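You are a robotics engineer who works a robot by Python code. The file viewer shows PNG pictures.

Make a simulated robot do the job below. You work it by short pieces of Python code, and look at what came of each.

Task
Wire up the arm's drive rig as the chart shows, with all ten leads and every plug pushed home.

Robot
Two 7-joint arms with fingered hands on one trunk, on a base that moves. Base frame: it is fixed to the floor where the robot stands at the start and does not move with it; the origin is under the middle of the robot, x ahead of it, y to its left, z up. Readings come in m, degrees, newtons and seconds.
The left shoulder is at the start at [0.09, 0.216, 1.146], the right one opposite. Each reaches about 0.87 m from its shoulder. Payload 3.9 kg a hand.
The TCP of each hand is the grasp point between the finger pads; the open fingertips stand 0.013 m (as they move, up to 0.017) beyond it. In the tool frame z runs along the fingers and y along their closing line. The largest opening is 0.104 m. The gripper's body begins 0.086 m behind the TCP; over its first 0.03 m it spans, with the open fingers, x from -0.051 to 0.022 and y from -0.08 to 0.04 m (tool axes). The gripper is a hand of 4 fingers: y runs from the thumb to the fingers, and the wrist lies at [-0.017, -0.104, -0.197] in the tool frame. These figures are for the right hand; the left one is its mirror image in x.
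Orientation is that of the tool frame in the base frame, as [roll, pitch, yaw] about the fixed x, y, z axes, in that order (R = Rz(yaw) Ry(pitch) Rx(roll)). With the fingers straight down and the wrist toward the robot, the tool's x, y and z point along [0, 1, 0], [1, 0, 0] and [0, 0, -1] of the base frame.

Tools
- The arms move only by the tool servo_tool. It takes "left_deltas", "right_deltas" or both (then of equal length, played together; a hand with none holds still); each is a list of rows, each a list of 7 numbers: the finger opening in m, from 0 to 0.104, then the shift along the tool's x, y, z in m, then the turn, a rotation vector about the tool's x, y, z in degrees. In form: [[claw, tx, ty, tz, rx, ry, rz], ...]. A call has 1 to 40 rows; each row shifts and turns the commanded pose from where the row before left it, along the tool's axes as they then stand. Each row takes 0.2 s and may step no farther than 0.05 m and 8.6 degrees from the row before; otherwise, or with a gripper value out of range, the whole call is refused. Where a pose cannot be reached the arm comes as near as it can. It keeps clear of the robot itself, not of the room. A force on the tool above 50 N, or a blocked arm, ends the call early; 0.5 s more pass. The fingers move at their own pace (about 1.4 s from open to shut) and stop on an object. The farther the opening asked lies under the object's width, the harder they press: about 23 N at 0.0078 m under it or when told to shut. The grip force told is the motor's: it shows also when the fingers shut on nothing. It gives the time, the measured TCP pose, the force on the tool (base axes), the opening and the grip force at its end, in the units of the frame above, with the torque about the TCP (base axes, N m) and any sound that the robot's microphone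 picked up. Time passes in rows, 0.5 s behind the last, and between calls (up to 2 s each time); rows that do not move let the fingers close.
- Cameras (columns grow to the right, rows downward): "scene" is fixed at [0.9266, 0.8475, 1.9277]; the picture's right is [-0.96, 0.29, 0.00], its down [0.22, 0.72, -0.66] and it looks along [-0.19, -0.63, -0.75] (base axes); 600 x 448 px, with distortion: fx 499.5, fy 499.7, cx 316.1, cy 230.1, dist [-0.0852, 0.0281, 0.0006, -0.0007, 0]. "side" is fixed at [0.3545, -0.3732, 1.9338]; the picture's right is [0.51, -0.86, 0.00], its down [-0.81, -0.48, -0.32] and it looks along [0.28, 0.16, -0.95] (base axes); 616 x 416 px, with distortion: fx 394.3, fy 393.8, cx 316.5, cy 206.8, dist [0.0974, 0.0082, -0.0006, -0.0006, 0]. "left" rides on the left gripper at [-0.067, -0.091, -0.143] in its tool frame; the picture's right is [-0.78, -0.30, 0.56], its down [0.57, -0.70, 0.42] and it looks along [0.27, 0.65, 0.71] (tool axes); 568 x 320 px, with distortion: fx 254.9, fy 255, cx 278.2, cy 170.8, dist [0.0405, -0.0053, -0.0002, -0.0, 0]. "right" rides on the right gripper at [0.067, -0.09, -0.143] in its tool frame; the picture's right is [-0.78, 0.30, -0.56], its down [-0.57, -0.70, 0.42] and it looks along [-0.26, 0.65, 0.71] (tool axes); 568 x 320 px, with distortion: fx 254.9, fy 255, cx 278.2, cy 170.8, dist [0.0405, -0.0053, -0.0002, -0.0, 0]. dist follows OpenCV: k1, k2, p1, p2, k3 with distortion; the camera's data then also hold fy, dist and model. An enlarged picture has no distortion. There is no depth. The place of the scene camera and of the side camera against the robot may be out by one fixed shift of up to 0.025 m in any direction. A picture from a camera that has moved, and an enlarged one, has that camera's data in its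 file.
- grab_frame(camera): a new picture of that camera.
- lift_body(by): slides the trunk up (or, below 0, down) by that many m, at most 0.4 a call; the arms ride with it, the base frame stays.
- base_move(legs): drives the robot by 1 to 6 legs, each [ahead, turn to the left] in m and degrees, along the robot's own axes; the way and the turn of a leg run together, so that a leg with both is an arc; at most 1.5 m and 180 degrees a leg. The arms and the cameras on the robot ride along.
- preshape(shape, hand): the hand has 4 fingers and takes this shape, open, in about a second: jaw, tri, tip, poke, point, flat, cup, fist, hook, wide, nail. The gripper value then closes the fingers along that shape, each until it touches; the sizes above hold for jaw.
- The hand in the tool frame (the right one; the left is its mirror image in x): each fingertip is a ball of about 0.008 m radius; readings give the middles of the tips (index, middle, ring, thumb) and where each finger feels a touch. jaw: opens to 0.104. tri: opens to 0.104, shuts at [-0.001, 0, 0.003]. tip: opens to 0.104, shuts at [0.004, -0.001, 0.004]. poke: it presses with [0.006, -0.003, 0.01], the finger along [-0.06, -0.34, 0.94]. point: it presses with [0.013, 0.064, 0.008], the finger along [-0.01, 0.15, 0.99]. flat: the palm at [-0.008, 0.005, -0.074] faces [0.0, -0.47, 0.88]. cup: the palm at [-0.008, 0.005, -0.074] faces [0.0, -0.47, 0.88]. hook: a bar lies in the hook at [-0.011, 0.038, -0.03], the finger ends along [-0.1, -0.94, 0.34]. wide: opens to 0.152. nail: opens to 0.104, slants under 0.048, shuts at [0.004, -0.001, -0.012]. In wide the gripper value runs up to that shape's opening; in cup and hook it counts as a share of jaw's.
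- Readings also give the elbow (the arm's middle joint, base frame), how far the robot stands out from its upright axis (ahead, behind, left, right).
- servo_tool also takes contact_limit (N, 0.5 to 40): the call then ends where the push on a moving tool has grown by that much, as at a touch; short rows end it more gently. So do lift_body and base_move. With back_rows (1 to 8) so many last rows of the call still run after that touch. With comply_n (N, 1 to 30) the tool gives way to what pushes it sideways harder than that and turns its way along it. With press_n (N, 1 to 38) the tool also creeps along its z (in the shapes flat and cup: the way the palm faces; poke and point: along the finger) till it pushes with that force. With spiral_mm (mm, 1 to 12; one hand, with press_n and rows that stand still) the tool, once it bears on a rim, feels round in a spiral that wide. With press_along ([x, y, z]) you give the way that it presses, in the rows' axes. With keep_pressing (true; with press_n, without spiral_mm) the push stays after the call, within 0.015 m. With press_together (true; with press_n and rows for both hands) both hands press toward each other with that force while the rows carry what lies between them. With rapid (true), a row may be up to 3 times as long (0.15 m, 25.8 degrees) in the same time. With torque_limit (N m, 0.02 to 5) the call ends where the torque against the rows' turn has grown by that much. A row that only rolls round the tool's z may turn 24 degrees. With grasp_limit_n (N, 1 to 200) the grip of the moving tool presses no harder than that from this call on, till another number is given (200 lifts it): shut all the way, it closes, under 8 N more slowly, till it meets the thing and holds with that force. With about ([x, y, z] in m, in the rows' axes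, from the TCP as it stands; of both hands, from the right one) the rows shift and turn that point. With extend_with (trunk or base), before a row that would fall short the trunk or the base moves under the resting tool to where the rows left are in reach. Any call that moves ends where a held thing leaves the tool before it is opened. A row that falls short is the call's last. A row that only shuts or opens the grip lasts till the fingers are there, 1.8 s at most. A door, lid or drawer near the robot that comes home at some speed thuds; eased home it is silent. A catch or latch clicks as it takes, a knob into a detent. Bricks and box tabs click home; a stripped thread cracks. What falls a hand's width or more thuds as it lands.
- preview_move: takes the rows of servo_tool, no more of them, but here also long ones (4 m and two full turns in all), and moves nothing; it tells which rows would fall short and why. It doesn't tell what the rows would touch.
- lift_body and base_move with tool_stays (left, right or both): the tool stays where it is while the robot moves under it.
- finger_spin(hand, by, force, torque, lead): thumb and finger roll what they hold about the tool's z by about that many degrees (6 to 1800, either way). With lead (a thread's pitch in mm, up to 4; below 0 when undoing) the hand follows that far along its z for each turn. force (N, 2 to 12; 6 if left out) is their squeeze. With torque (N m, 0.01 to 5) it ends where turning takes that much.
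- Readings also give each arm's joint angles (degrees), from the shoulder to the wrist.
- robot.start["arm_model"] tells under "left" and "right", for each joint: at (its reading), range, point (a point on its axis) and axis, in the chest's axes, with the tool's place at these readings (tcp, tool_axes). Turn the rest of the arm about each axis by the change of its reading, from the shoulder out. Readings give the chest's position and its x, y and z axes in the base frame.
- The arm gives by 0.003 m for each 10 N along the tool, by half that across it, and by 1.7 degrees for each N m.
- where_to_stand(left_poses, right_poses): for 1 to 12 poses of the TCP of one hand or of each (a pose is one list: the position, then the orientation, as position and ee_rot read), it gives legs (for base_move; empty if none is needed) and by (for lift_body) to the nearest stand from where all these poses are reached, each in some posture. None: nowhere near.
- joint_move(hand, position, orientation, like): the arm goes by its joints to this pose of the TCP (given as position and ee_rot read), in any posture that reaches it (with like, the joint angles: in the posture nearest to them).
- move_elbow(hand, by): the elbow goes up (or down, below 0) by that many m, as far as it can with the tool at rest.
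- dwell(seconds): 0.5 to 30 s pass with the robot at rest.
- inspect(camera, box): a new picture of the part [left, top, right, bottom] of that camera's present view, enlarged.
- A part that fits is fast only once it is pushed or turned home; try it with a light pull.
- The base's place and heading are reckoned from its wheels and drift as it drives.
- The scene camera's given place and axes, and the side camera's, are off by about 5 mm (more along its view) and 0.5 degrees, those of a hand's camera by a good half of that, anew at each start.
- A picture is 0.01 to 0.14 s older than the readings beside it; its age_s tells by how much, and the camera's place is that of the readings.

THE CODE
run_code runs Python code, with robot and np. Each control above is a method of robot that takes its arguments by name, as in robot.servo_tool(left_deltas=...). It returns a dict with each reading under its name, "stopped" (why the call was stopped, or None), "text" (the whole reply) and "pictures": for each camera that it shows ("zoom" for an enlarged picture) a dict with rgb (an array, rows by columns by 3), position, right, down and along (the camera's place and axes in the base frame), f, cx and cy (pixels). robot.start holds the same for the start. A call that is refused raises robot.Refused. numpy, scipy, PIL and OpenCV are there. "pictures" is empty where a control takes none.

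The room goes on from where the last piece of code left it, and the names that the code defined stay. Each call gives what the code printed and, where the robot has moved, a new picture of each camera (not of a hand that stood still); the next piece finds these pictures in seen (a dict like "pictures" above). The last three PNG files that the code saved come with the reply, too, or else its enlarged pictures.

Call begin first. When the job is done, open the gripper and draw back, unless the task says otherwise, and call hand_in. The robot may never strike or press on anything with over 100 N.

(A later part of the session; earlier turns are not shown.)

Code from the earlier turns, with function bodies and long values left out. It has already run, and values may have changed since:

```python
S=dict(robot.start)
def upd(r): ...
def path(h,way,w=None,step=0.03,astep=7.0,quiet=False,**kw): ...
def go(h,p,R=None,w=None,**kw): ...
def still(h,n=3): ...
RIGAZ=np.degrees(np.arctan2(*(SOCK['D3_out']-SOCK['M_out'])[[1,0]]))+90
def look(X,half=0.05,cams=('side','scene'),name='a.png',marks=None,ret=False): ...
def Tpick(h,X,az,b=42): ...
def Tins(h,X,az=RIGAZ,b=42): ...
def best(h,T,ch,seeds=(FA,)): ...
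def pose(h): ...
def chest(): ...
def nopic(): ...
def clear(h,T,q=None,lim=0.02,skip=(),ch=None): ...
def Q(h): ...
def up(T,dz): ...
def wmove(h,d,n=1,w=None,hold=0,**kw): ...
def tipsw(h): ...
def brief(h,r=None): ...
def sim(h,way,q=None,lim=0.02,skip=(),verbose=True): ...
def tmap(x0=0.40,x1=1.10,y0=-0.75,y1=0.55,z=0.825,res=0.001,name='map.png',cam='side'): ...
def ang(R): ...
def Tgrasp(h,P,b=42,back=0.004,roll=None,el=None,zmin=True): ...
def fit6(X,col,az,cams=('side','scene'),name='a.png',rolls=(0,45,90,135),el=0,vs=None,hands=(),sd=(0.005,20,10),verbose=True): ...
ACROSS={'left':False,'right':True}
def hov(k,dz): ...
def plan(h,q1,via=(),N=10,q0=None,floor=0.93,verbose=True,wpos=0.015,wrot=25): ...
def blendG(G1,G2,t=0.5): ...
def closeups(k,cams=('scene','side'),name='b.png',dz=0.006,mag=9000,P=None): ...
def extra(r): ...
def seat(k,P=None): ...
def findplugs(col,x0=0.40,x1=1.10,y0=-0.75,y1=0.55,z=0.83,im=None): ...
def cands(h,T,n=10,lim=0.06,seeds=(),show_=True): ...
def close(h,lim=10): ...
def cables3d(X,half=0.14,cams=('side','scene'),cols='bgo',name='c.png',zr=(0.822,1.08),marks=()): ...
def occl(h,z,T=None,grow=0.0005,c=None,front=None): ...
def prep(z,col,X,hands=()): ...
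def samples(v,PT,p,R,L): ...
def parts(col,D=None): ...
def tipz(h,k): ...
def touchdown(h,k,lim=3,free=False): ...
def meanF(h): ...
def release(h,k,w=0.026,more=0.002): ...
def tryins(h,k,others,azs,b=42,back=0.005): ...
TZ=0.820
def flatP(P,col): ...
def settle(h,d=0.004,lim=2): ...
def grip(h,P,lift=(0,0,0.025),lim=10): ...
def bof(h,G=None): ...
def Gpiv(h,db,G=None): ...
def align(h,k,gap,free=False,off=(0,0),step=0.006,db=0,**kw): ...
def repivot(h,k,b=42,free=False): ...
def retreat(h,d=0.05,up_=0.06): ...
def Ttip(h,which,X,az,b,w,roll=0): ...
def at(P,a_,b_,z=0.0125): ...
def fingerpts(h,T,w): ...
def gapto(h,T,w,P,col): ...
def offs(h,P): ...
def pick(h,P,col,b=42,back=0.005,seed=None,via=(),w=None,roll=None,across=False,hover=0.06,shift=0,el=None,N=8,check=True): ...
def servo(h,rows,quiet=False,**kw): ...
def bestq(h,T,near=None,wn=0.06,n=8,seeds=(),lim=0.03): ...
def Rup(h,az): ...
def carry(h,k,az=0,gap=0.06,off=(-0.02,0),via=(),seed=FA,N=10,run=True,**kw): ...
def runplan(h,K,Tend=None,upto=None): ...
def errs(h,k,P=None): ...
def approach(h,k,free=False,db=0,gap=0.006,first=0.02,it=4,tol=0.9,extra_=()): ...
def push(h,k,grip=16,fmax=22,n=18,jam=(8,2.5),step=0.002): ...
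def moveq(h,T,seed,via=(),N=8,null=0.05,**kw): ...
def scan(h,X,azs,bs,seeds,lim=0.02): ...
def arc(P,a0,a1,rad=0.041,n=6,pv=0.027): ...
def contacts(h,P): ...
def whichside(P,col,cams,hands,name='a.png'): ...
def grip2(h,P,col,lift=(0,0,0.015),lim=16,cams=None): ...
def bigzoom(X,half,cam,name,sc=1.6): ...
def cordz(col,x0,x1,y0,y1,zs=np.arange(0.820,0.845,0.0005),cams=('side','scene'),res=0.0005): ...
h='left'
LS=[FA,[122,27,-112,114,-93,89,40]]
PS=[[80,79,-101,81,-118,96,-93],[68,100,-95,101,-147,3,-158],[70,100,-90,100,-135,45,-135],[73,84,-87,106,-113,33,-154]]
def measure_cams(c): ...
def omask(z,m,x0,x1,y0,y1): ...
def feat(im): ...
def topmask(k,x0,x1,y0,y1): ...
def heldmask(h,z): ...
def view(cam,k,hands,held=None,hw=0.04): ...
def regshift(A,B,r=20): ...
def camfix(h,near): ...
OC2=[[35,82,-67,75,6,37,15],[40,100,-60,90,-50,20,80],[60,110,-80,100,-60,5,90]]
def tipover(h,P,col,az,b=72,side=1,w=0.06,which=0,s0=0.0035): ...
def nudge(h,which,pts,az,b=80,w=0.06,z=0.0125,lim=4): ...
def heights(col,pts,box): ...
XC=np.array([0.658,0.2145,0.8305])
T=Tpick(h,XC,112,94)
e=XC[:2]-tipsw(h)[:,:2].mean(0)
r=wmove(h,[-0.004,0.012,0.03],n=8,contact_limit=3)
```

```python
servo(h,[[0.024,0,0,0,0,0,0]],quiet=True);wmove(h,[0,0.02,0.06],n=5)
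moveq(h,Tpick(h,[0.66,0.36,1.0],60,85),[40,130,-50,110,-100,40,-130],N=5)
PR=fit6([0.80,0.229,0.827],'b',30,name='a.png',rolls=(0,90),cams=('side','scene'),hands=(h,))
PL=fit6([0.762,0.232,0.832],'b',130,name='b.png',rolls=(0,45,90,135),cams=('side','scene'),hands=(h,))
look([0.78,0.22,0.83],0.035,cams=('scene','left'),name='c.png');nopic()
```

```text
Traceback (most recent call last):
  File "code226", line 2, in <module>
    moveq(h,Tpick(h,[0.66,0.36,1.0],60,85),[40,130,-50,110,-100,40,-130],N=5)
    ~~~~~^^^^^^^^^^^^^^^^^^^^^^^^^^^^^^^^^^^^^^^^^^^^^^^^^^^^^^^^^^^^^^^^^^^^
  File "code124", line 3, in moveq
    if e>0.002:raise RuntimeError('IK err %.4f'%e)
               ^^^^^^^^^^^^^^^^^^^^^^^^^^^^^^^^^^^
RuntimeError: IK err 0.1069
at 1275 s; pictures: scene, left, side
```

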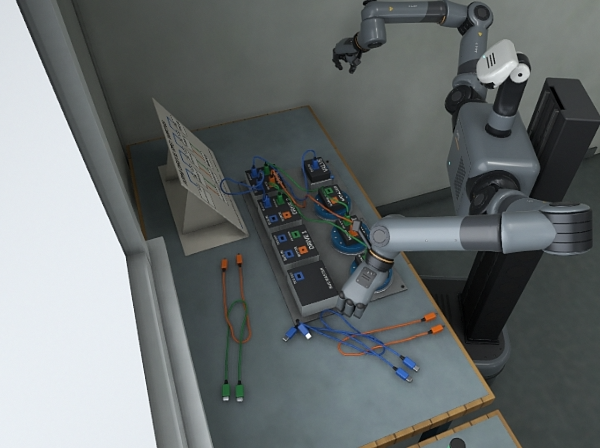

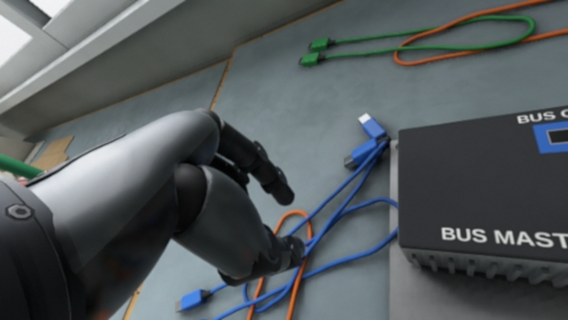

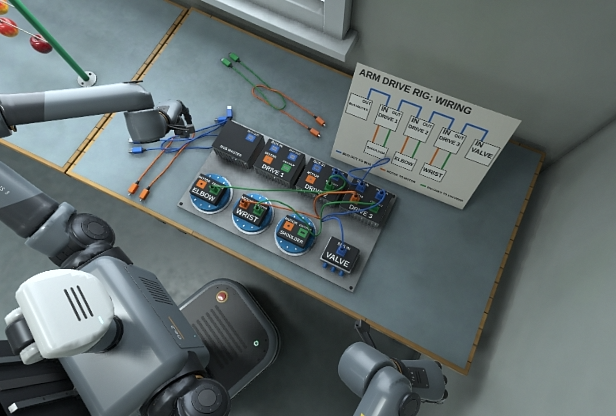

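```python
PR=fit6([0.80,0.229,0.827],'b',30,name='a.png',rolls=(0,90),cams=('side','scene','left'),hands=(h,),sd=(0.003,10,5))
PL=fit6([0.762,0.232,0.832],'b',130,name='b.png',rolls=(0,45,90,135),cams=('side','scene','left'),hands=(h,),sd=(0.003,10,10))
look([0.77,0.22,0.83],0.035,cams=('scene','left'),name='c.png');nopic()
```

```text
b p=[0.7925 0.2231 0.8287] az=36.4 el=-1.5 roll=0.5 ['side', 'scene', 'left'] [35.6 43.4 30.8] coarse 2102 alts [(110, 0), (92, -84)]
b p=[0.7614 0.2262 0.8346] az=115.3 el=-15.9 roll=9.2 ['side', 'scene', 'left'] [27.  35.1 19.6] coarse 2704 alts [(82, 9), (76, 1), (75, -89), (46, 60)]
at 1275 s; pictures: a.png, b.png, c.png
```

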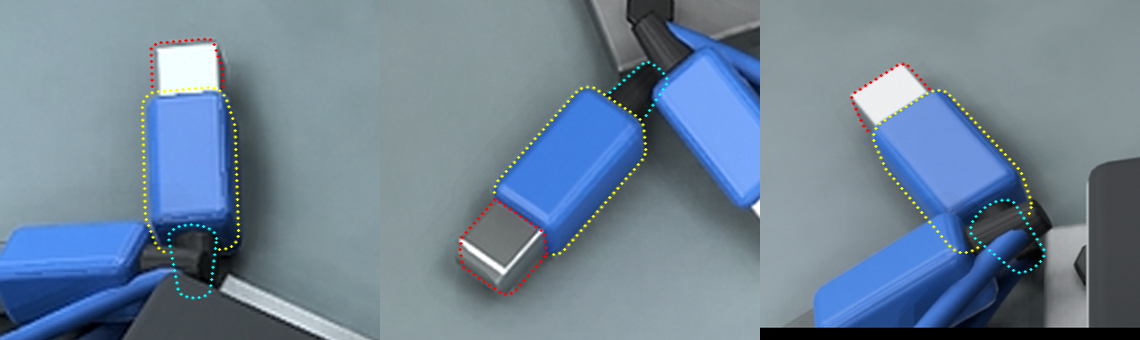

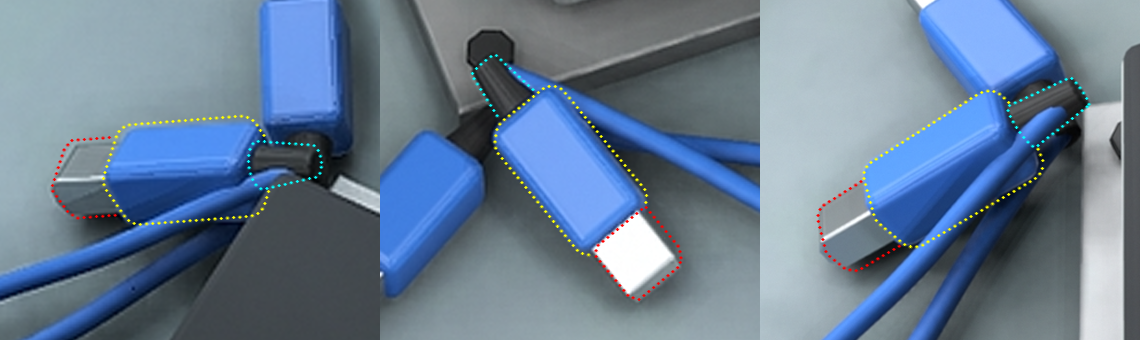

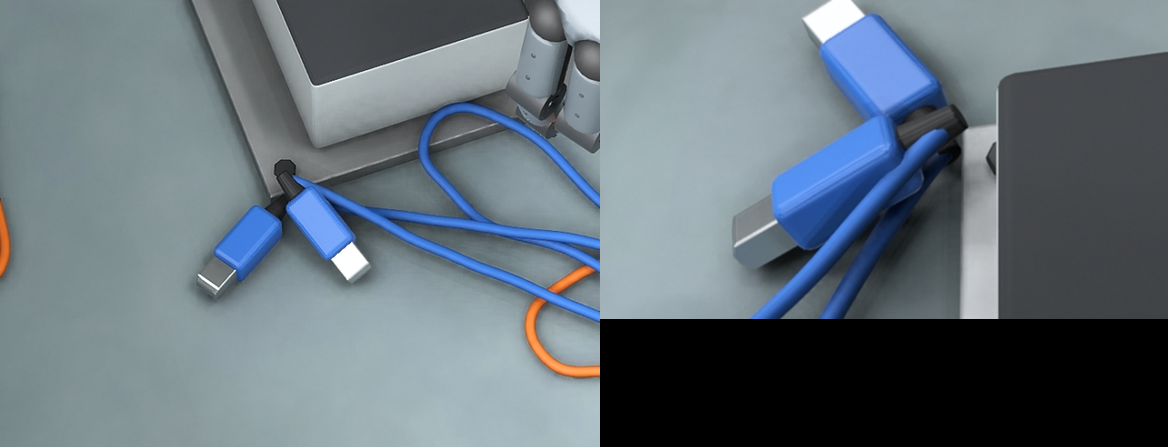

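```python
PRf=flatP(PR,'b');ACROSS[h]=False
for b in(70,80,90):
    T=Tgrasp(h,PRf,b=b,back=-0.004,roll=2);print('b',b,'gap',gapto(h,T,0.023,PL,'b'));cands(h,T,n=8,lim=0.02,seeds=OC2+PS)
for az in(36,0,-40):
    T=Tpick(h,[0.62,0.07,0.86],az,85);print('park',az);cands(h,T,n=6,lim=0.02,seeds=OC2+PS)
```

```text
b 70 gap 1.2
[ 33 105 -56 117  50 -28  32] 27 elbow [0.39 0.44 1.13] []
[ 37 103 -54  98 -92  28 170] 2 elbow [0.4  0.43 1.13] []
[ 40 103 -57  98 -91  27 170] 2 elbow [0.4  0.43 1.13] []
[  0  62   1 115  46 -62  -1] 29 elbow [0.37 0.42 0.94] []
[ 41 105 -65 118  49 -27  33] 26 elbow [0.39 0.43 1.14] []
[ 77 -17 106 114 156  85  68] 6 elbow [ 0.47 -0.01  0.98] [('r:WR_mot', 'fore', 12), ('p:EL_enc', 'fore', 1), ('r:EL_enc', 'fore', -17)]
b 80 gap 3.9
[ 61 102 -83  92 -67  28 153] 19 elbow [0.41 0.42 1.14] []
[ 46 101 -65  92 -70  31 154] 18 elbow [0.41 0.43 1.13] []
[ 49 102 -68  92 -69  30 154] 18 elbow [0.41 0.43 1.13] []
[  9  47  10 108  49 -79 -12] 36 elbow [0.39 0.36 0.88] [('table', 'upper', -4)]
[ 54 104 -74 113  77 -29  14] 31 elbow [0.4  0.43 1.14] []
[ 61 102 -82  92 -67  29 153] 19 elbow [0.41 0.42 1.14] []
b 90 gap 5.8
[ 57  99 -79  85 -52  36 144] 28 elbow [0.42 0.42 1.13] []
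[ 49  98 -69  85 -55  38 145] 27 elbow [0.42 0.42 1.12] []
[ 51  99 -72  85 -54  37 145] 27 elbow [0.42 0.42 1.12] []
[  9  66   1 102  71 -69  -5] 42 elbow [0.4  0.41 0.96] []
[ 50 101 -64 105 100 -36  -2] 39 elbow [0.41 0.42 1.13] []
[-51 137   6  89  14  23 103] 10 elbow [0.44 0.35 1.22] []
park 36
[  57  109  -62  131 -103   41 -149] 13 elbow [0.38 0.43 1.16] [('drives', 'mPIP', 10), ('EL', 'tIP', 18)]
[  60  109  -65  131 -103   40 -149] 13 elbow [0.38 0.43 1.17] [('drives', 'mPIP', 10), ('EL', 'tIP', 18)]
[  52  109  -56  131 -103   41 -150] 13 elbow [0.38 0.43 1.16] [('drives', 'mPIP', 10), ('EL', 'tIP', 18)]
[  51  109  -56  131 -103   41 -150] 13 elbow [0.38 0.43 1.16] [('drives', 'mPIP', 10), ('EL', 'tIP', 18)]
[   3   29   17  132 -138   98  172] 0 elbow [0.35 0.31 0.82] [('table', 'fore', -25), ('drives', 'mPIP', 10), ('EL', 'tIP', 18)]
park 0
[ 44 108 -60 121 -56  34 133] 23 elbow [0.39 0.43 1.15] [('drives', 'rPIP', 12)]
[ 37 107 -52 121 -56  34 133] 23 elbow [0.39 0.43 1.15] [('drives', 'rPIP', 12)]
[ 43 108 -59 121 -56  34 133] 23 elbow [0.39 0.43 1.15] [('drives', 'rPIP', 12)]
[-16 135 -11 127   4  18  85] 12 elbow [0.38 0.37 1.26] [('drives', 'rPIP', 12)]
[  0  61   5 138  77 -75 -14] 6 elbow [0.37 0.42 0.93] [('drives', 'rPIP', 12)]
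[ 37 110 -43 140 103 -32 -14] 4 elbow [0.38 0.43 1.17] [('drives', 'rPIP', 12)]
park -40
[ 52  95 -64 106 -44  62  91] 38 elbow [0.44 0.41 1.11] [('drives', 'tIP', 12)]
[ 46  93 -57 105 -46  63  92] 39 elbow [0.44 0.42 1.1 ] [('drives', 'tIP', 12)]
[ 50  94 -63 106 -44  62  91] 38 elbow [0.44 0.41 1.11] [('drives', 'tIP', 12)]
[ 49  96 -48 122 131 -61 -68] 22 elbow [0.43 0.42 1.12] [('drives', 'tIP', 12)]
[ 36  90 -45 104 -50  66  95] 40 elbow [0.43 0.42 1.08] [('drives', 'tIP', 12)]
[ 21  81 -13 121 117 -74 -59] 23 elbow [0.43 0.42 1.03] [('drives', 'tIP', 12)]
at 1275 s; pictures: none, as the robot has not moved
```

```python
T=Tgrasp(h,PRf,b=88,back=-0.004,roll=2)
servo(h,[[0.023,0,0,0,0,0,0]],quiet=True);wmove(h,[0.02,0.02,0.06],n=4)
moveq(h,up(T,0.09),[50,105,-70,88,-56,37,146],via=[(0.72,0.28,1.02)],N=12)
T=pick(h,PRf,'b',b=88,back=-0.004,w=0.023,hover=0.05)
look(PRf[0],0.04,cams=('scene','left'),name='b.png');nopic()
```

```text
plan cost 14.0 dev mm 2 zdev 31 margin 10 step 28.0 other 0.477 {}
left q [ 48. 103. -56.  86. -60.  48. 151.] wanted [ 54. 103. -63.  87. -59.  47. 151.] 
sim margin 22 err 0.0 q [ 42  98 -60  86 -60  37 148] {}
at [0.7 0.  0.4] tips z [0.8291 0.8313]
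tips z [0.828  0.8303]
plug centre from pinch: ahead -2.5 left 0.8 up -2.7
at 1297 s; pictures: scene, left, side, b.png
```

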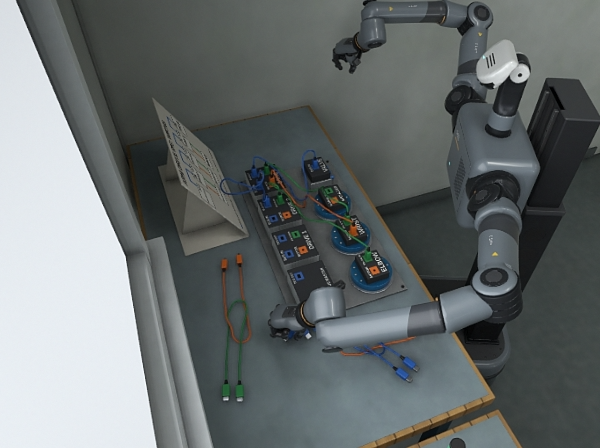

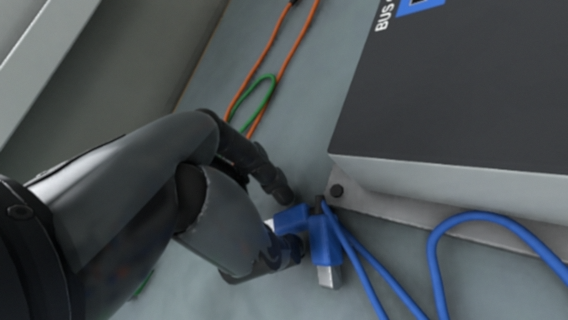

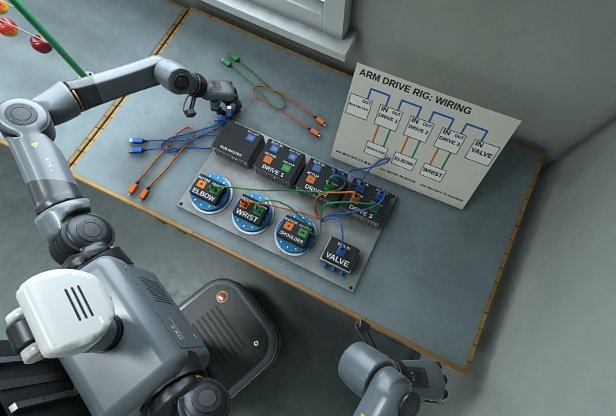

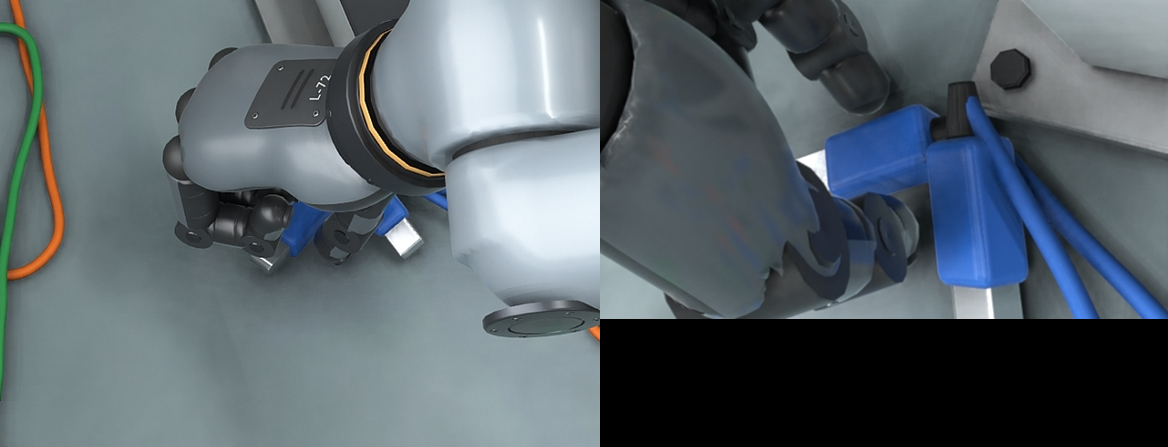

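```python
ok=grip(h,PRf,lift=(0.004,-0.004,0.012),lim=14)
if ok:
    r=wmove(h,[0.0,-0.03,0.035],n=8,contact_limit=4);r=wmove(h,[-0.02,-0.03,0.055],n=10,contact_limit=4);brief(h,r)
look([0.70,0.25,0.85],0.11,cams=('scene','side'),name='b.png');nopic()
```

```text
left p=[0.7972, 0.2289, 0.833] F=[0.2, -1.3, -0.4] w=0.0111 g=14.6 q=[46, 99, -65, 86, -59, 37, 147] | left_touch: [[-0.0053, 0.0068, 0.0042], -, -, [-0.0005, -0.008, 0.0022]]
contact span 15.7 (array([-0.0055,  0.0067,  0.0045]), array([-0.0009, -0.008 ,  0.0015]))
left p=[0.7812, 0.1658, 0.9371] F=[0.0, -0.2, 0.1] w=0.011 g=13.9 q=[58, 100, -60, 93, -70, 50, 166] | left_touch: [[-0.0053, 0.0066, 0.0034], -, -, [-0.0026, -0.0097, 0.0024]]
at 1306 s; pictures: scene, left, side, b.png
```

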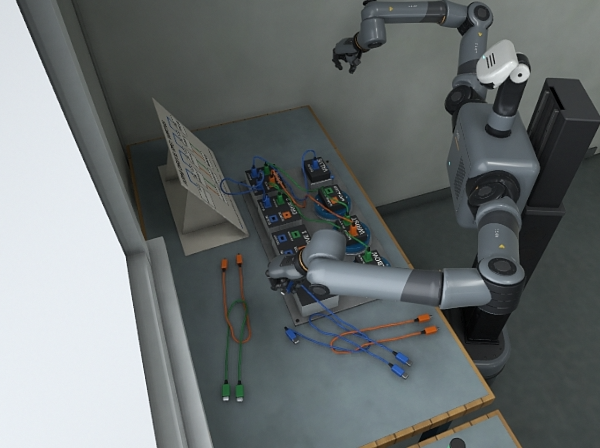

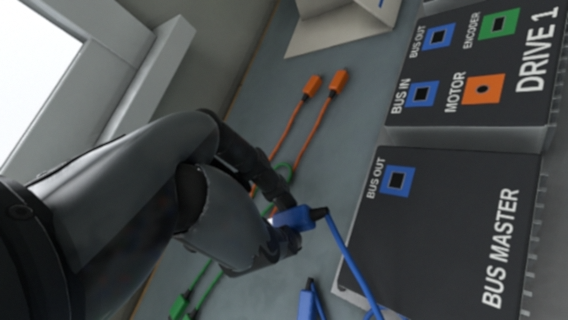

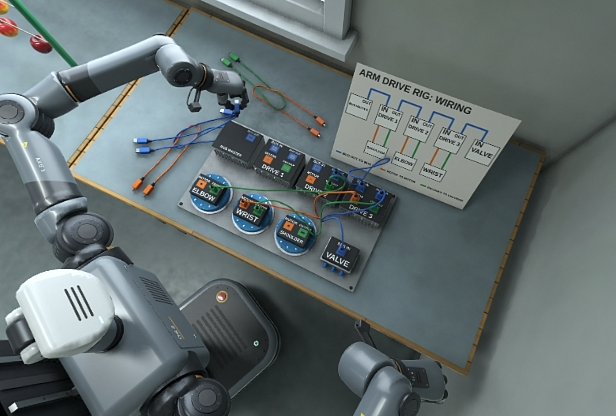

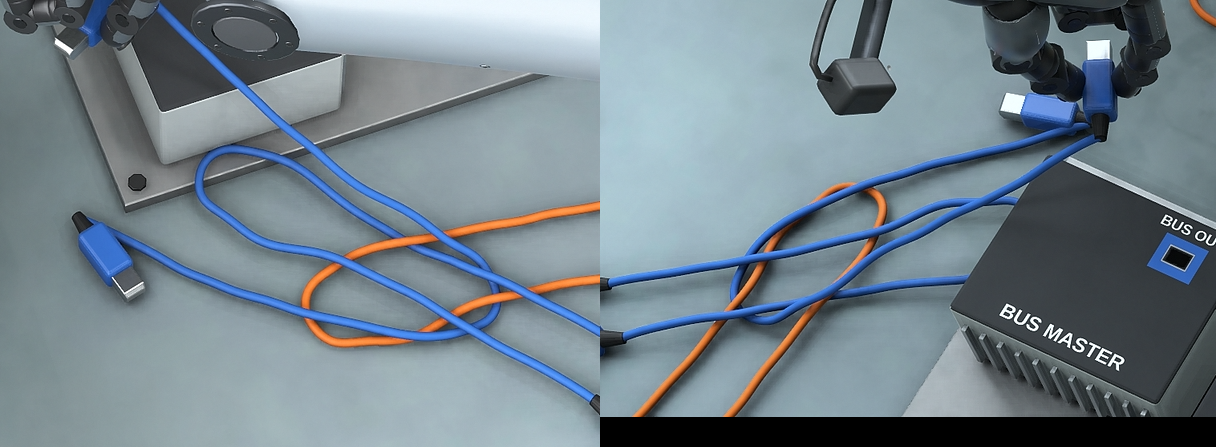

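```python
way=[Tpick(h,X,az,88) for X,az in(([0.72,0.11,0.945],10),([0.65,0.085,0.94],-20),([0.618,0.08,0.90],-32),([0.615,0.078,0.862],-32))]
q,m,e,w_=sim(h,way,lim=0.02)
if e<0.003:
    r=path(h,way,step=0.008,astep=4,quiet=True,contact_limit=4);brief(h,r)
look([0.63,0.22,0.85],0.12,cams=('scene','side'),name='b.png');nopic()
```

```text
sim margin 21 err 0.0 q [ 46  97 -59 108 -45  60  99] {'drives': ('rDIP', 17)}
left p=[0.6191, 0.0778, 0.8643] F=[-0.7, 0.0, -0.2] w=0.011 g=14.1 q=[44, 97, -57, 108, -46, 60, 99] | left_touch: [[-0.0059, 0.0064, 0.003], -, -, [-0.001, -0.0093, 0.0026]]
at 1316 s; pictures: scene, left, side, b.png
```

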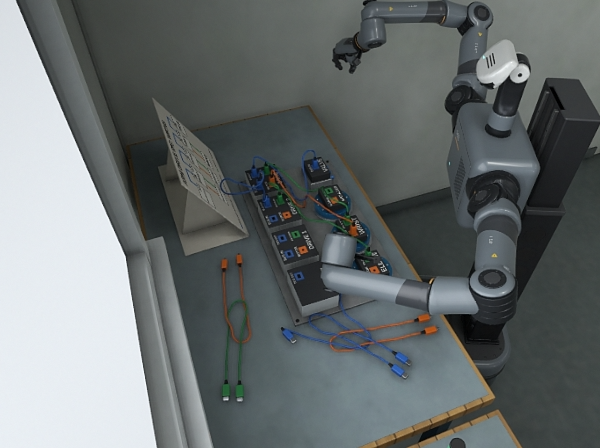

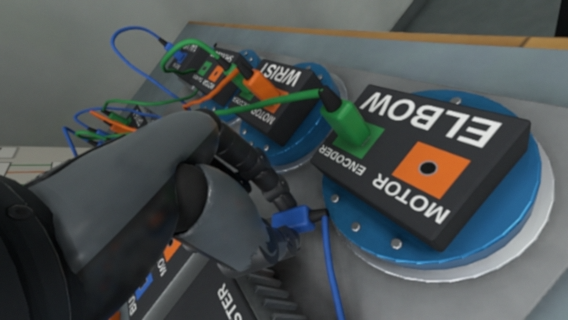

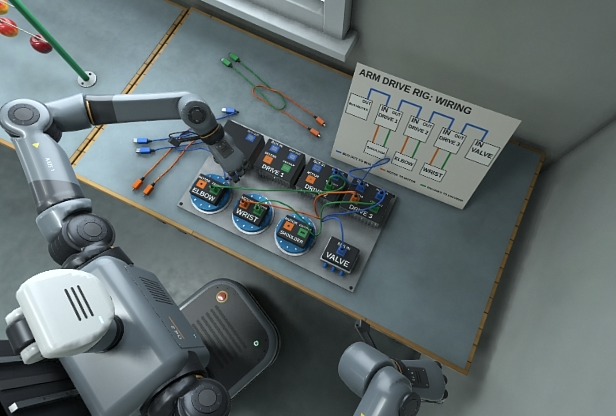

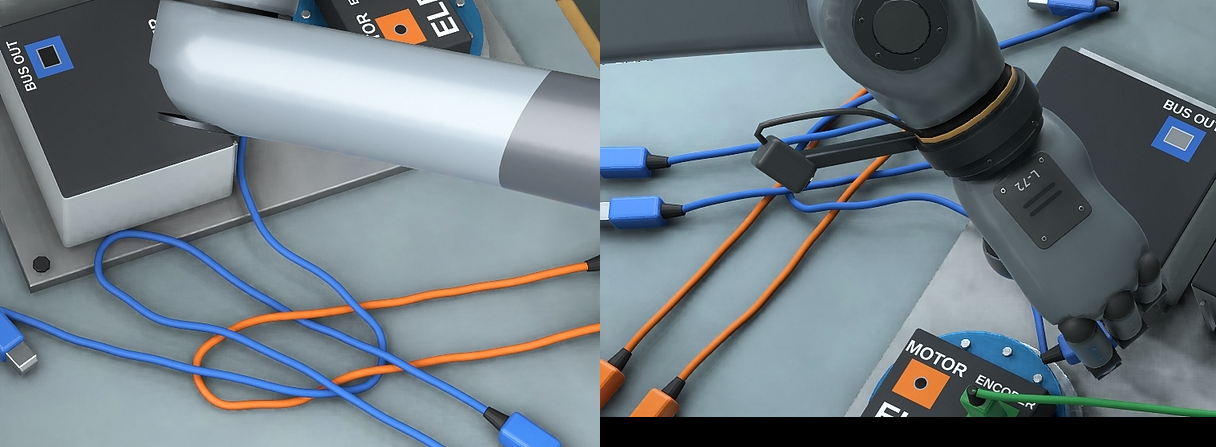

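```python
T=up(pose(h),-0.018);print(clear(h,T,None,0.012))
r=wmove(h,[0,0,-0.018],n=7,contact_limit=2.5)
servo(h,[[0.024,0,0,0,0,0,0]]*3,quiet=True,grasp_limit_n=10)
r=wmove(h,[0,0,0.12],n=14,contact_limit=3);brief(h,r)
moveq(h,Tpick(h,[0.76,0.30,1.04],110,55),[60,115,-55,110,-130,95,-120],via=[(0.68,0.18,1.05)],N=11)
tmap(0.38,0.90,0.0,0.50,res=0.0007,name='map.png')
Pa=fit6([0.58,0.405,0.827],'b',125,name='a.png',rolls=(0,90),hands=(h,));Pb=fit6([0.553,0.385,0.827],'b',125,name='b.png',rolls=(0,90),hands=(h,));nopic()
```

```text
[('plate', 'itip', 7), ('drives', 'rDIP', 2)]
left p=[0.6182, 0.0776, 0.9794] F=[-1.0, -0.4, 0.2] w=0.0248 g=0.0 q=[57, 101, -54, 106, -41, 72, 107]
plan cost 17.4 dev mm 4 zdev 34 margin 5 step 37.0 other 0.487 {}
left q [  87.   94.  -69.   96. -130.  111. -132.] wanted [  88.   94.  -71.   95. -130.  110. -131.] 
b p=[0.5759 0.3936 0.8272] az=121.5 el=-0.9 roll=-16.2 ['side', 'scene'] [44.4 50.2] coarse 1946 alts [(95, -16), (76, 26)]
b p=[0.5544 0.3663 0.8282] az=123.9 el=-2.3 roll=-2.0 ['side', 'scene'] [51.3 50.8] coarse 1971 alts [(102, -2), (91, 84)]
at 1336 s; pictures: scene, left, side, map.png, a.png, b.png
```

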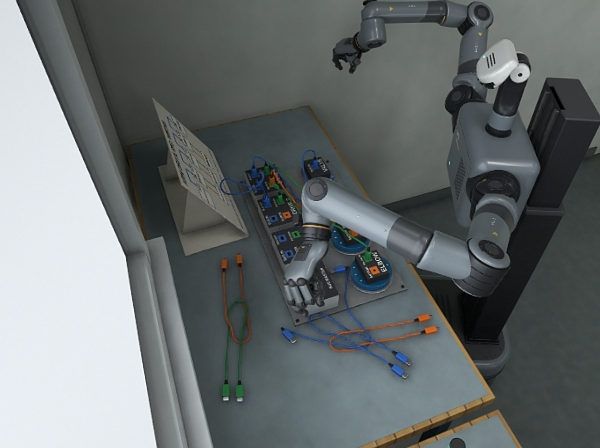

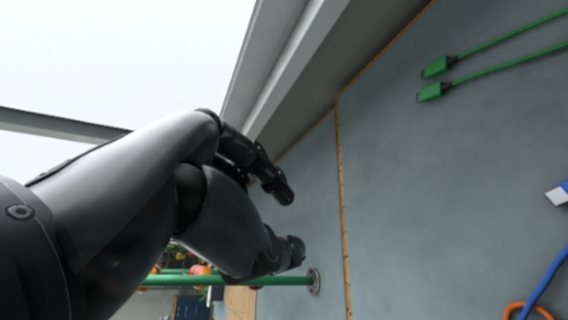

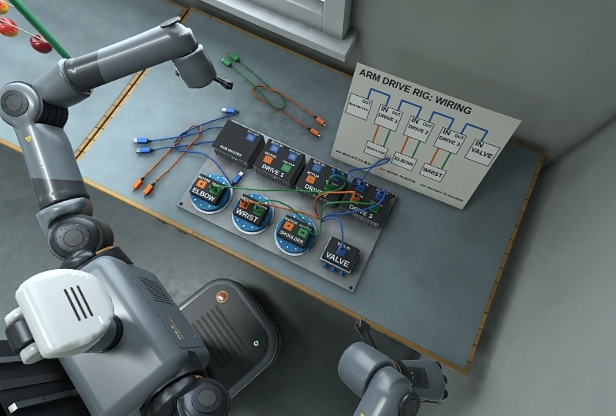

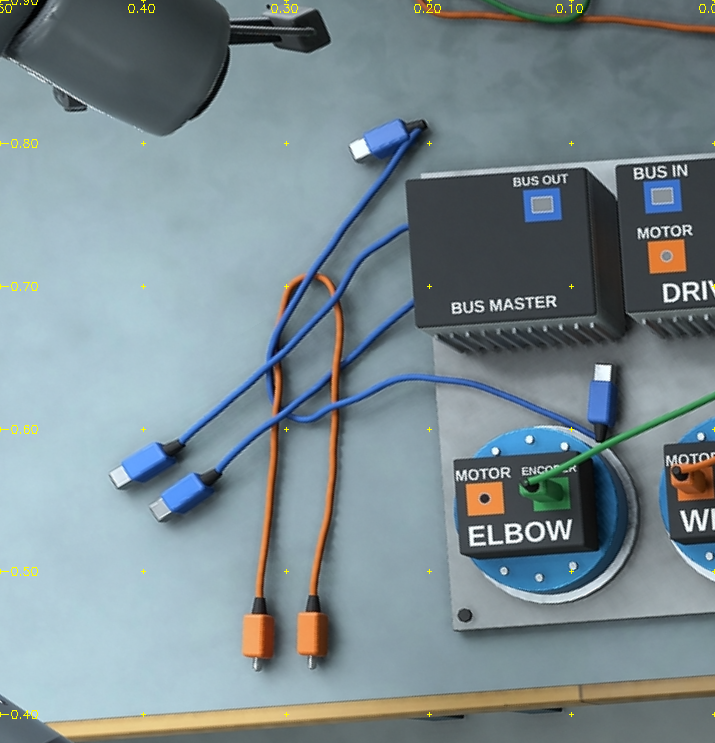

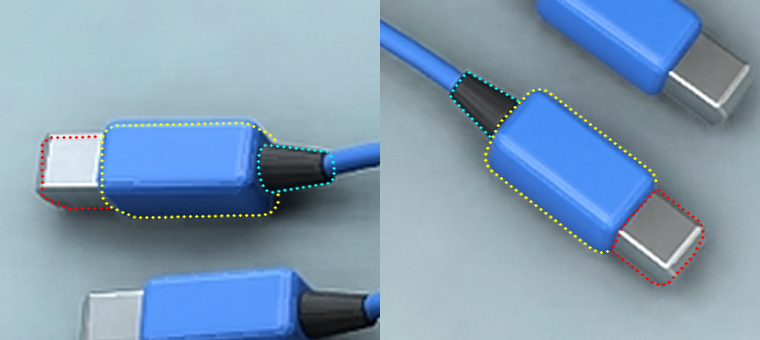

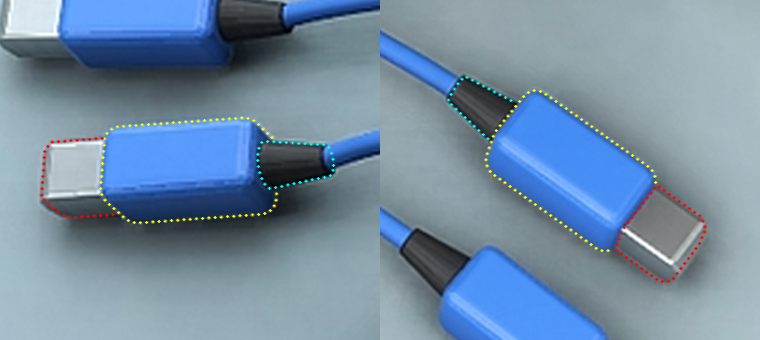

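```python
a0=ang(Pb[1])[0]
pts=arc(Pb,a0-17,a0+28,rad=0.053,n=5);print(np.round(pts,3))
T0=Ttip(h,1,[*pts[0],TZ+0.0135],120,75,0.05)
servo(h,[[0.05,0,0,0,0,0,0]],quiet=True)
moveq(h,up(T0,0.07),[45,125,-50,120,-120,85,-90],N=5)
nudge(h,1,pts,120,b=75,w=0.05,z=0.0135)
wmove(h,[0.05,-0.02,0.07],n=5)
Pa=fit6([0.576,0.394,0.827],'b',122,name='a.png',rolls=(0,),hands=(h,),cams=('scene','side','left'),sd=(0.003,8,3))
look([0.56,0.38,0.83],0.05,cams=('scene','side'),name='b.png');nopic()
```

```text
[[0.554 0.395]
 [0.544 0.391]
 [0.536 0.385]
 [0.528 0.378]
 [0.523 0.369]]
Traceback (most recent call last):
  File "code233", line 5, in <module>
    moveq(h,up(T0,0.07),[45,125,-50,120,-120,85,-90],N=5)
    ~~~~~^^^^^^^^^^^^^^^^^^^^^^^^^^^^^^^^^^^^^^^^^^^^^^^^
  File "code124", line 3, in moveq
    if e>0.002:raise RuntimeError('IK err %.4f'%e)
               ^^^^^^^^^^^^^^^^^^^^^^^^^^^^^^^^^^^
RuntimeError: IK err 0.0050
at 1337 s; pictures: scene, left, side
```

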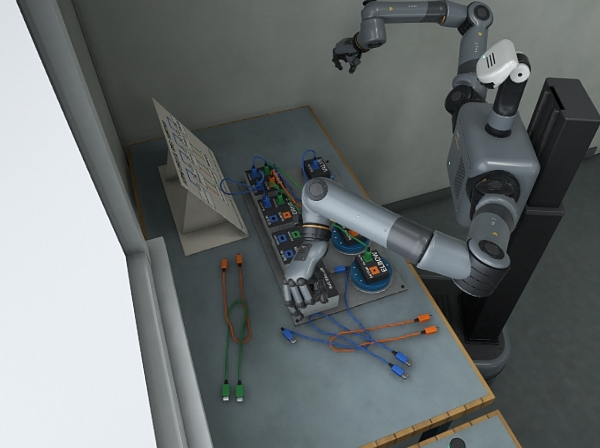

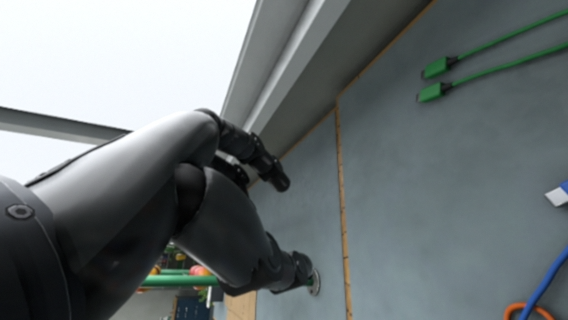

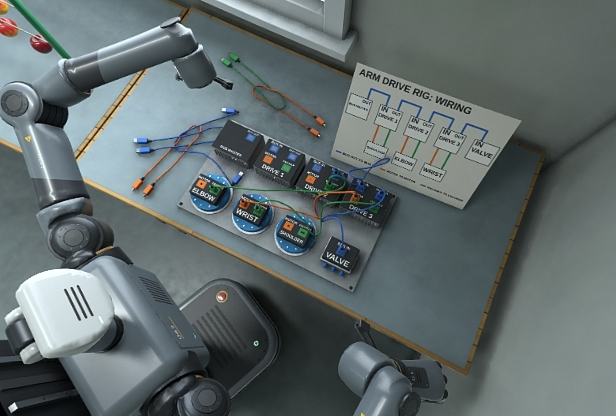

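```python
c0,C0=chest();PS2=PS+[[45,125,-50,120,-120,85,-90],[30,110,-40,120,-130,95,-80]]
Ts={'n0':up(T0,0.07),'n1':Ttip(h,1,[*pts[-1],TZ+0.0135],120,75,0.05),'n0b':up(Ttip(h,1,[*pts[0],TZ+0.0135],135,65,0.05),0.07),'pick':Tgrasp(h,flatP(Pa,'b'),b=44,back=0.006,roll=2),'pick50':Tgrasp(h,flatP(Pa,'b'),b=50,back=0.006,roll=2),'D1_out':Tins(h,hov('D1_out',0.02),RIGAZ,44),'D2_in':Tins(h,hov('D2_in',0.02),RIGAZ,44)}
for dz in(0,0.06,0.12,0.18):
    ch=(c0+[0,0,dz],C0);print(dz,[(n,round(m),None if q is None else q.round().astype(int).tolist()) for n,T in Ts.items() for m,q in[best(h,T,ch,PS2+LS)]])
print(clear(h,Ts['pick'],None,0.03),clear(h,Ts['pick50'],None,0.03))
```

```text
0 [('n0', 1, [53, 146, -70, 130, -108, 66, -104]), ('n1', 6, [43, 141, -70, 138, -119, 64, -86]), ('n0b', 15, [50, 132, -64, 124, -110, 91, -95]), ('pick', 7, [70, 108, -91, 124, -132, 108, -98]), ('pick50', 14, [13, 113, -33, 124, -125, 101, -95]), ('D1_out', 17, [111, 39, -113, 81, -93, 98, 19]), ('D2_in', 15, [109, 23, -111, 61, -90, 100, 14])]
0.06 [('n0', 8, [46, 139, -72, 130, -117, 63, -93]), ('n1', 10, [11, 133, -49, 134, -125, 59, -69]), ('n0b', 21, [50, 125, -71, 123, -117, 88, -87]), ('pick', 12, [73, 99, -104, 118, -134, 103, -89]), ('pick50', 16, [66, 104, -95, 121, -133, 99, -88]), ('D1_out', 21, [105, 35, -114, 78, -96, 94, 23]), ('D2_in', 18, [103, 20, -112, 58, -93, 97, 17])]
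0.12 [('n0', 17, [28, 130, -63, 127, -124, 59, -80]), ('n1', 15, [3, 119, -46, 129, -136, 65, -64]), ('n0b', 26, [6, 121, -37, 118, -116, 81, -77]), ('pick', 18, [73, 89, -113, 111, -133, 97, -81]), ('pick50', 21, [67, 95, -106, 114, -135, 94, -80]), ('D1_out', 24, [98, 31, -114, 74, -99, 91, 25]), ('D2_in', 21, [96, 16, -111, 53, -97, 94, 18])]
0.18 [('n0', 22, [5, 121, -47, 122, -132, 60, -70]), ('n1', 18, [6, 106, -53, 123, -146, 69, -63]), ('n0b', 29, [14, 108, -49, 115, -127, 84, -75]), ('pick', 23, [69, 78, -118, 101, -132, 92, -74]), ('pick50', 26, [66, 84, -112, 105, -135, 89, -73]), ('D1_out', 27, [91, 26, -114, 67, -103, 88, 26]), ('D2_in', 23, [88, 10, -110, 44, -102, 92, 18])]
[('table', 'iPIP', 24), ('plate', 'cam', 30)] [('table', 'iPIP', 27)]
at 1337 s; pictures: none, as the robot has not moved
```

```python
r=upd(robot.lift_body(by=0.16));print(chest()[0],extra(r))
T0=Ttip(h,1,[*pts[0],TZ+0.0135],128,70,0.05)
moveq(h,up(T0,0.07),[30,115,-60,118,-128,75,-75],N=7)
nudge(h,1,pts,128,b=70,w=0.05,z=0.0135)
wmove(h,[0.07,-0.02,0.07],n=5)
Pa=fit6([0.576,0.394,0.827],'b',122,name='a.png',rolls=(0,),hands=(h,),cams=('scene','side'),sd=(0.003,8,3))
look([0.56,0.38,0.83],0.05,cams=('scene','side'),name='b.png');nopic()
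```

```text
[ 0.1156 -0.0003  1.2258] 
plan cost 1.7 dev mm 2 zdev 2 margin 4 step 11.0 other 0.488 {}
left q [  15.  118.  -52.  121. -126.   72.  -75.] wanted [  18.  118.  -54.  121. -126.   72.  -75.] 
sim margin 17 err 0.0 q [  11  102  -53  125 -147   88  -57] {}
nudge end [0.519  0.3683 0.833 ] stops False False
b p=[0.576  0.3938 0.8275] az=121.2 el=-0.3 roll=-4.4 ['scene', 'side'] [51.5 25.8] coarse 1435 alts [(77, -4)]
at 1358 s; pictures: scene, right, left, side, a.png, b.png
```

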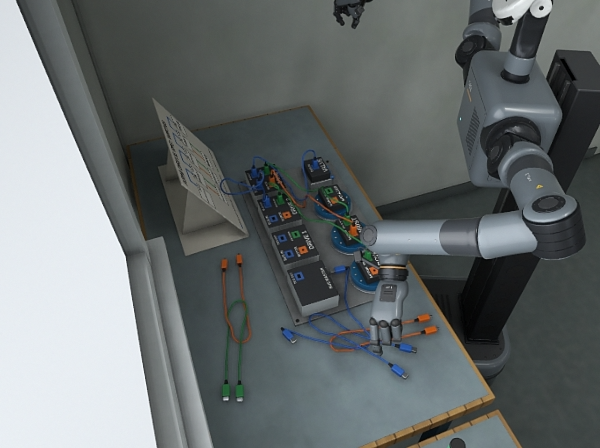

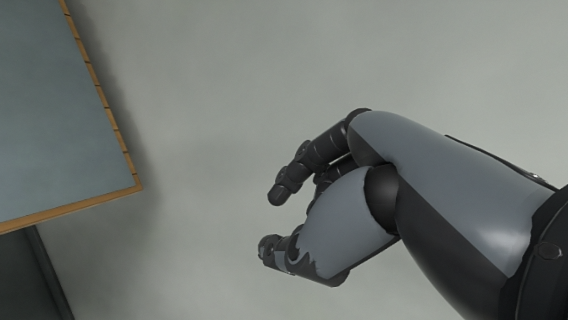

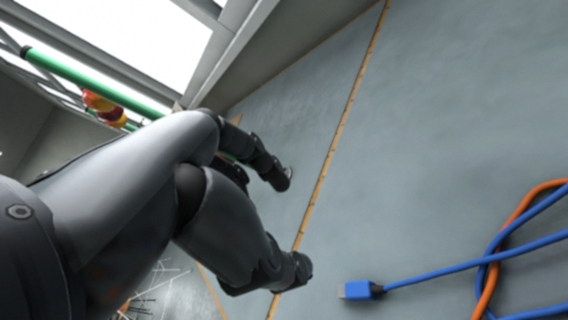

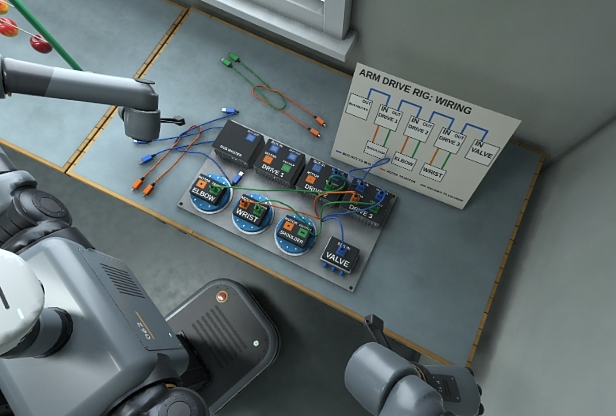

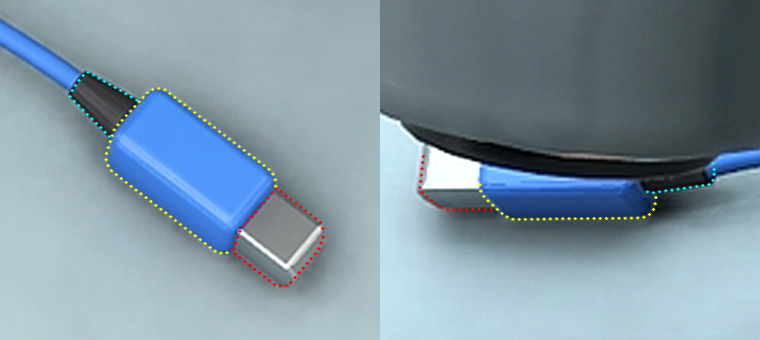

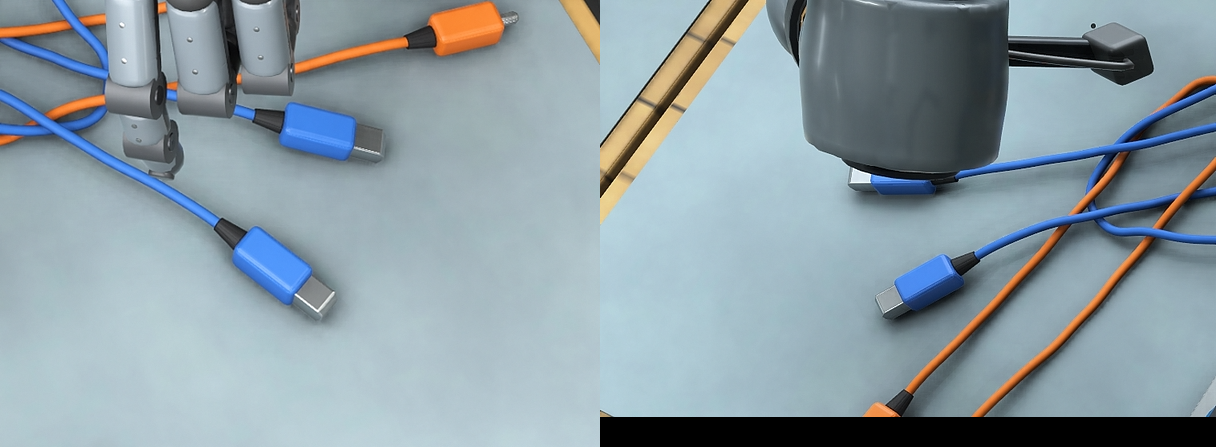

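```python
Pf=flatP(Pa,'b');ACROSS[h]=False
T=pick(h,Pf,'b',b=44,back=0.006,seed=[69,80,-116,104,-132,93,-76],N=5,w=0.023,hover=0.05)
o=whichside(Pf,'b',('scene',),(h,))
ok=grip2(h,Pf,'b',cams=('left','scene'));brief(h);nopic()
```

```text
plan cost 15.7 dev mm 13 zdev 13 margin 15 step 13.0 other 0.495 {}
left q [  64.   92. -102.  112. -136.  100.  -84.] wanted [  67.   92. -105.  113. -135.  100.  -84.] 
at [1.2 0.  0.3] tips z [0.8308 0.8302]
tips z [0.8307 0.8302]
plug centre from pinch: ahead 5.3 left -0.8 up -3.5
scene [(0, np.float64(22.9), array([0.5757, 0.3937, 0.8271]), np.float64(119.4)), (90, np.float64(18.2), array([0.5754, 0.394 , 0.8281]), np.float64(118.9))]
tips z [0.8302 0.8305] [-0.32  0.08  2.8 ] plug centre from pinch: ahead 4.9 left 0.8 up -3.7
left p=[0.5796, 0.3912, 0.8363] F=[0.7, 0.5, 4.6] w=0.0091 g=12.2 q=[59, 84, -102, 105, -137, 97, -80] | left_touch: [[-0.0079, 0.0102, 0.0068], -, -, [0.0, -0.0077, 0.0033]]
contact span 16.5 (array([-0.0062,  0.008 ,  0.0042]), array([-0.001 , -0.0076,  0.0029]))
b p=[0.5756 0.3929 0.8419] az=124.6 el=-0.3 roll=7.1 ['left', 'scene'] [24.2 20.8] alts [(45, 7)]
contacts [array([-5.9, -6.6,  3.2]), array([-4.1,  8.3,  2.4])] b 44
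left p=[0.577, 0.3903, 0.8497] F=[0.9, 0.6, -0.4] w=0.0089 g=7.2 q=[60, 87, -102, 108, -137, 98, -81]
at 1377 s; pictures: scene, left, side, a.png
```

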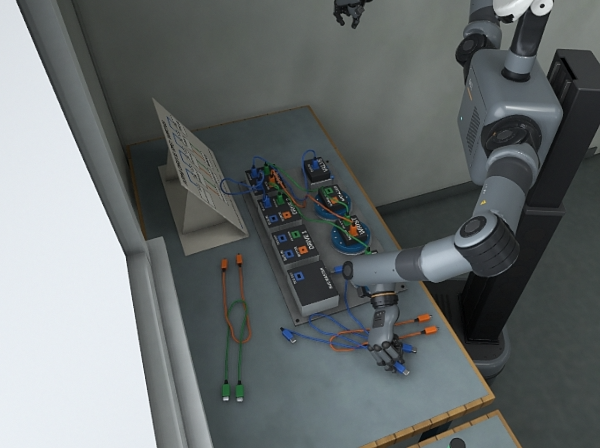

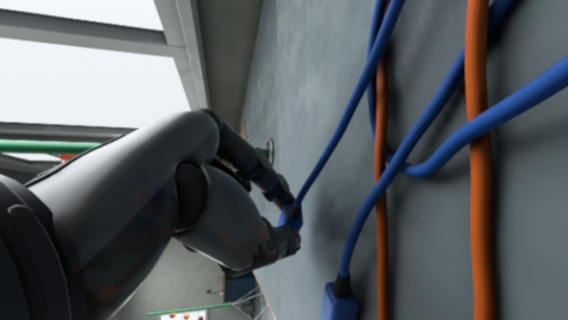

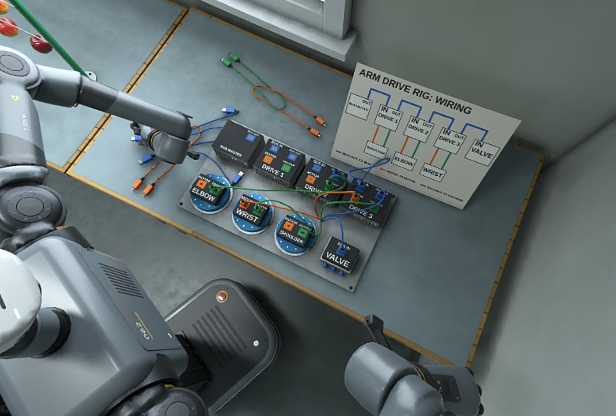

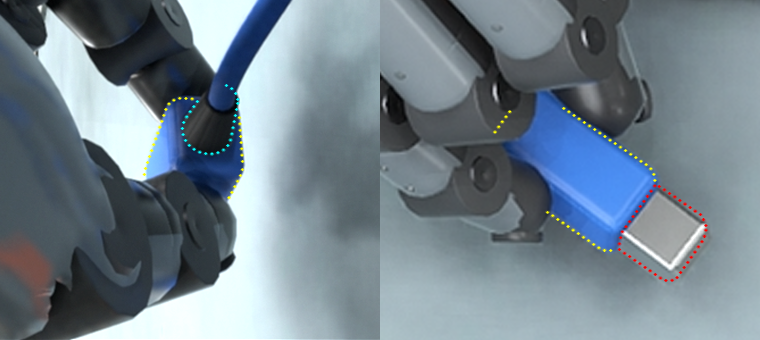

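```python
wmove(h,[0.01,0,0.05],n=6,contact_limit=3)
Tq=Tpick(h,[0.74,0.20,1.18],115,42);m,q=best(h,Tq,chest(),PS2+[[110,70,-90,100,-110,100,-110]]);print(m,q)
Tq2=Tpick(h,[0.77,0.13,1.32],110,38);m2,q2=best(h,Tq2,chest(),[q]);print(m2,q2)
K=plan(h,q,via=[(0.64,0.34,1.0)],N=8);runplan(h,K,Tq);still(h);print(meanF(h))
look([0.66,0.28,0.88],0.14,cams=('scene','side'),name='b.png');nopic()
```

```text
1.2301092458659184 [ 121.428    67.0515 -119.7667   86.889  -111.5331  113.7699 -114.8989]
0.7314165868230589 [ 132.4341   50.6443 -123.0408   64.5005 -108.2811  114.2686 -136.8509]
plan cost 12.3 dev mm 5 zdev 5 margin 1 step 12.0 other 0.457 {}
left q [ 120.   68. -118.   87. -112.  114. -115.] wanted [ 121.   67. -120.   87. -112.  114. -115.] 
[ 0.33  0.24 -0.39]
at 1388 s; pictures: scene, left, side, b.png
```

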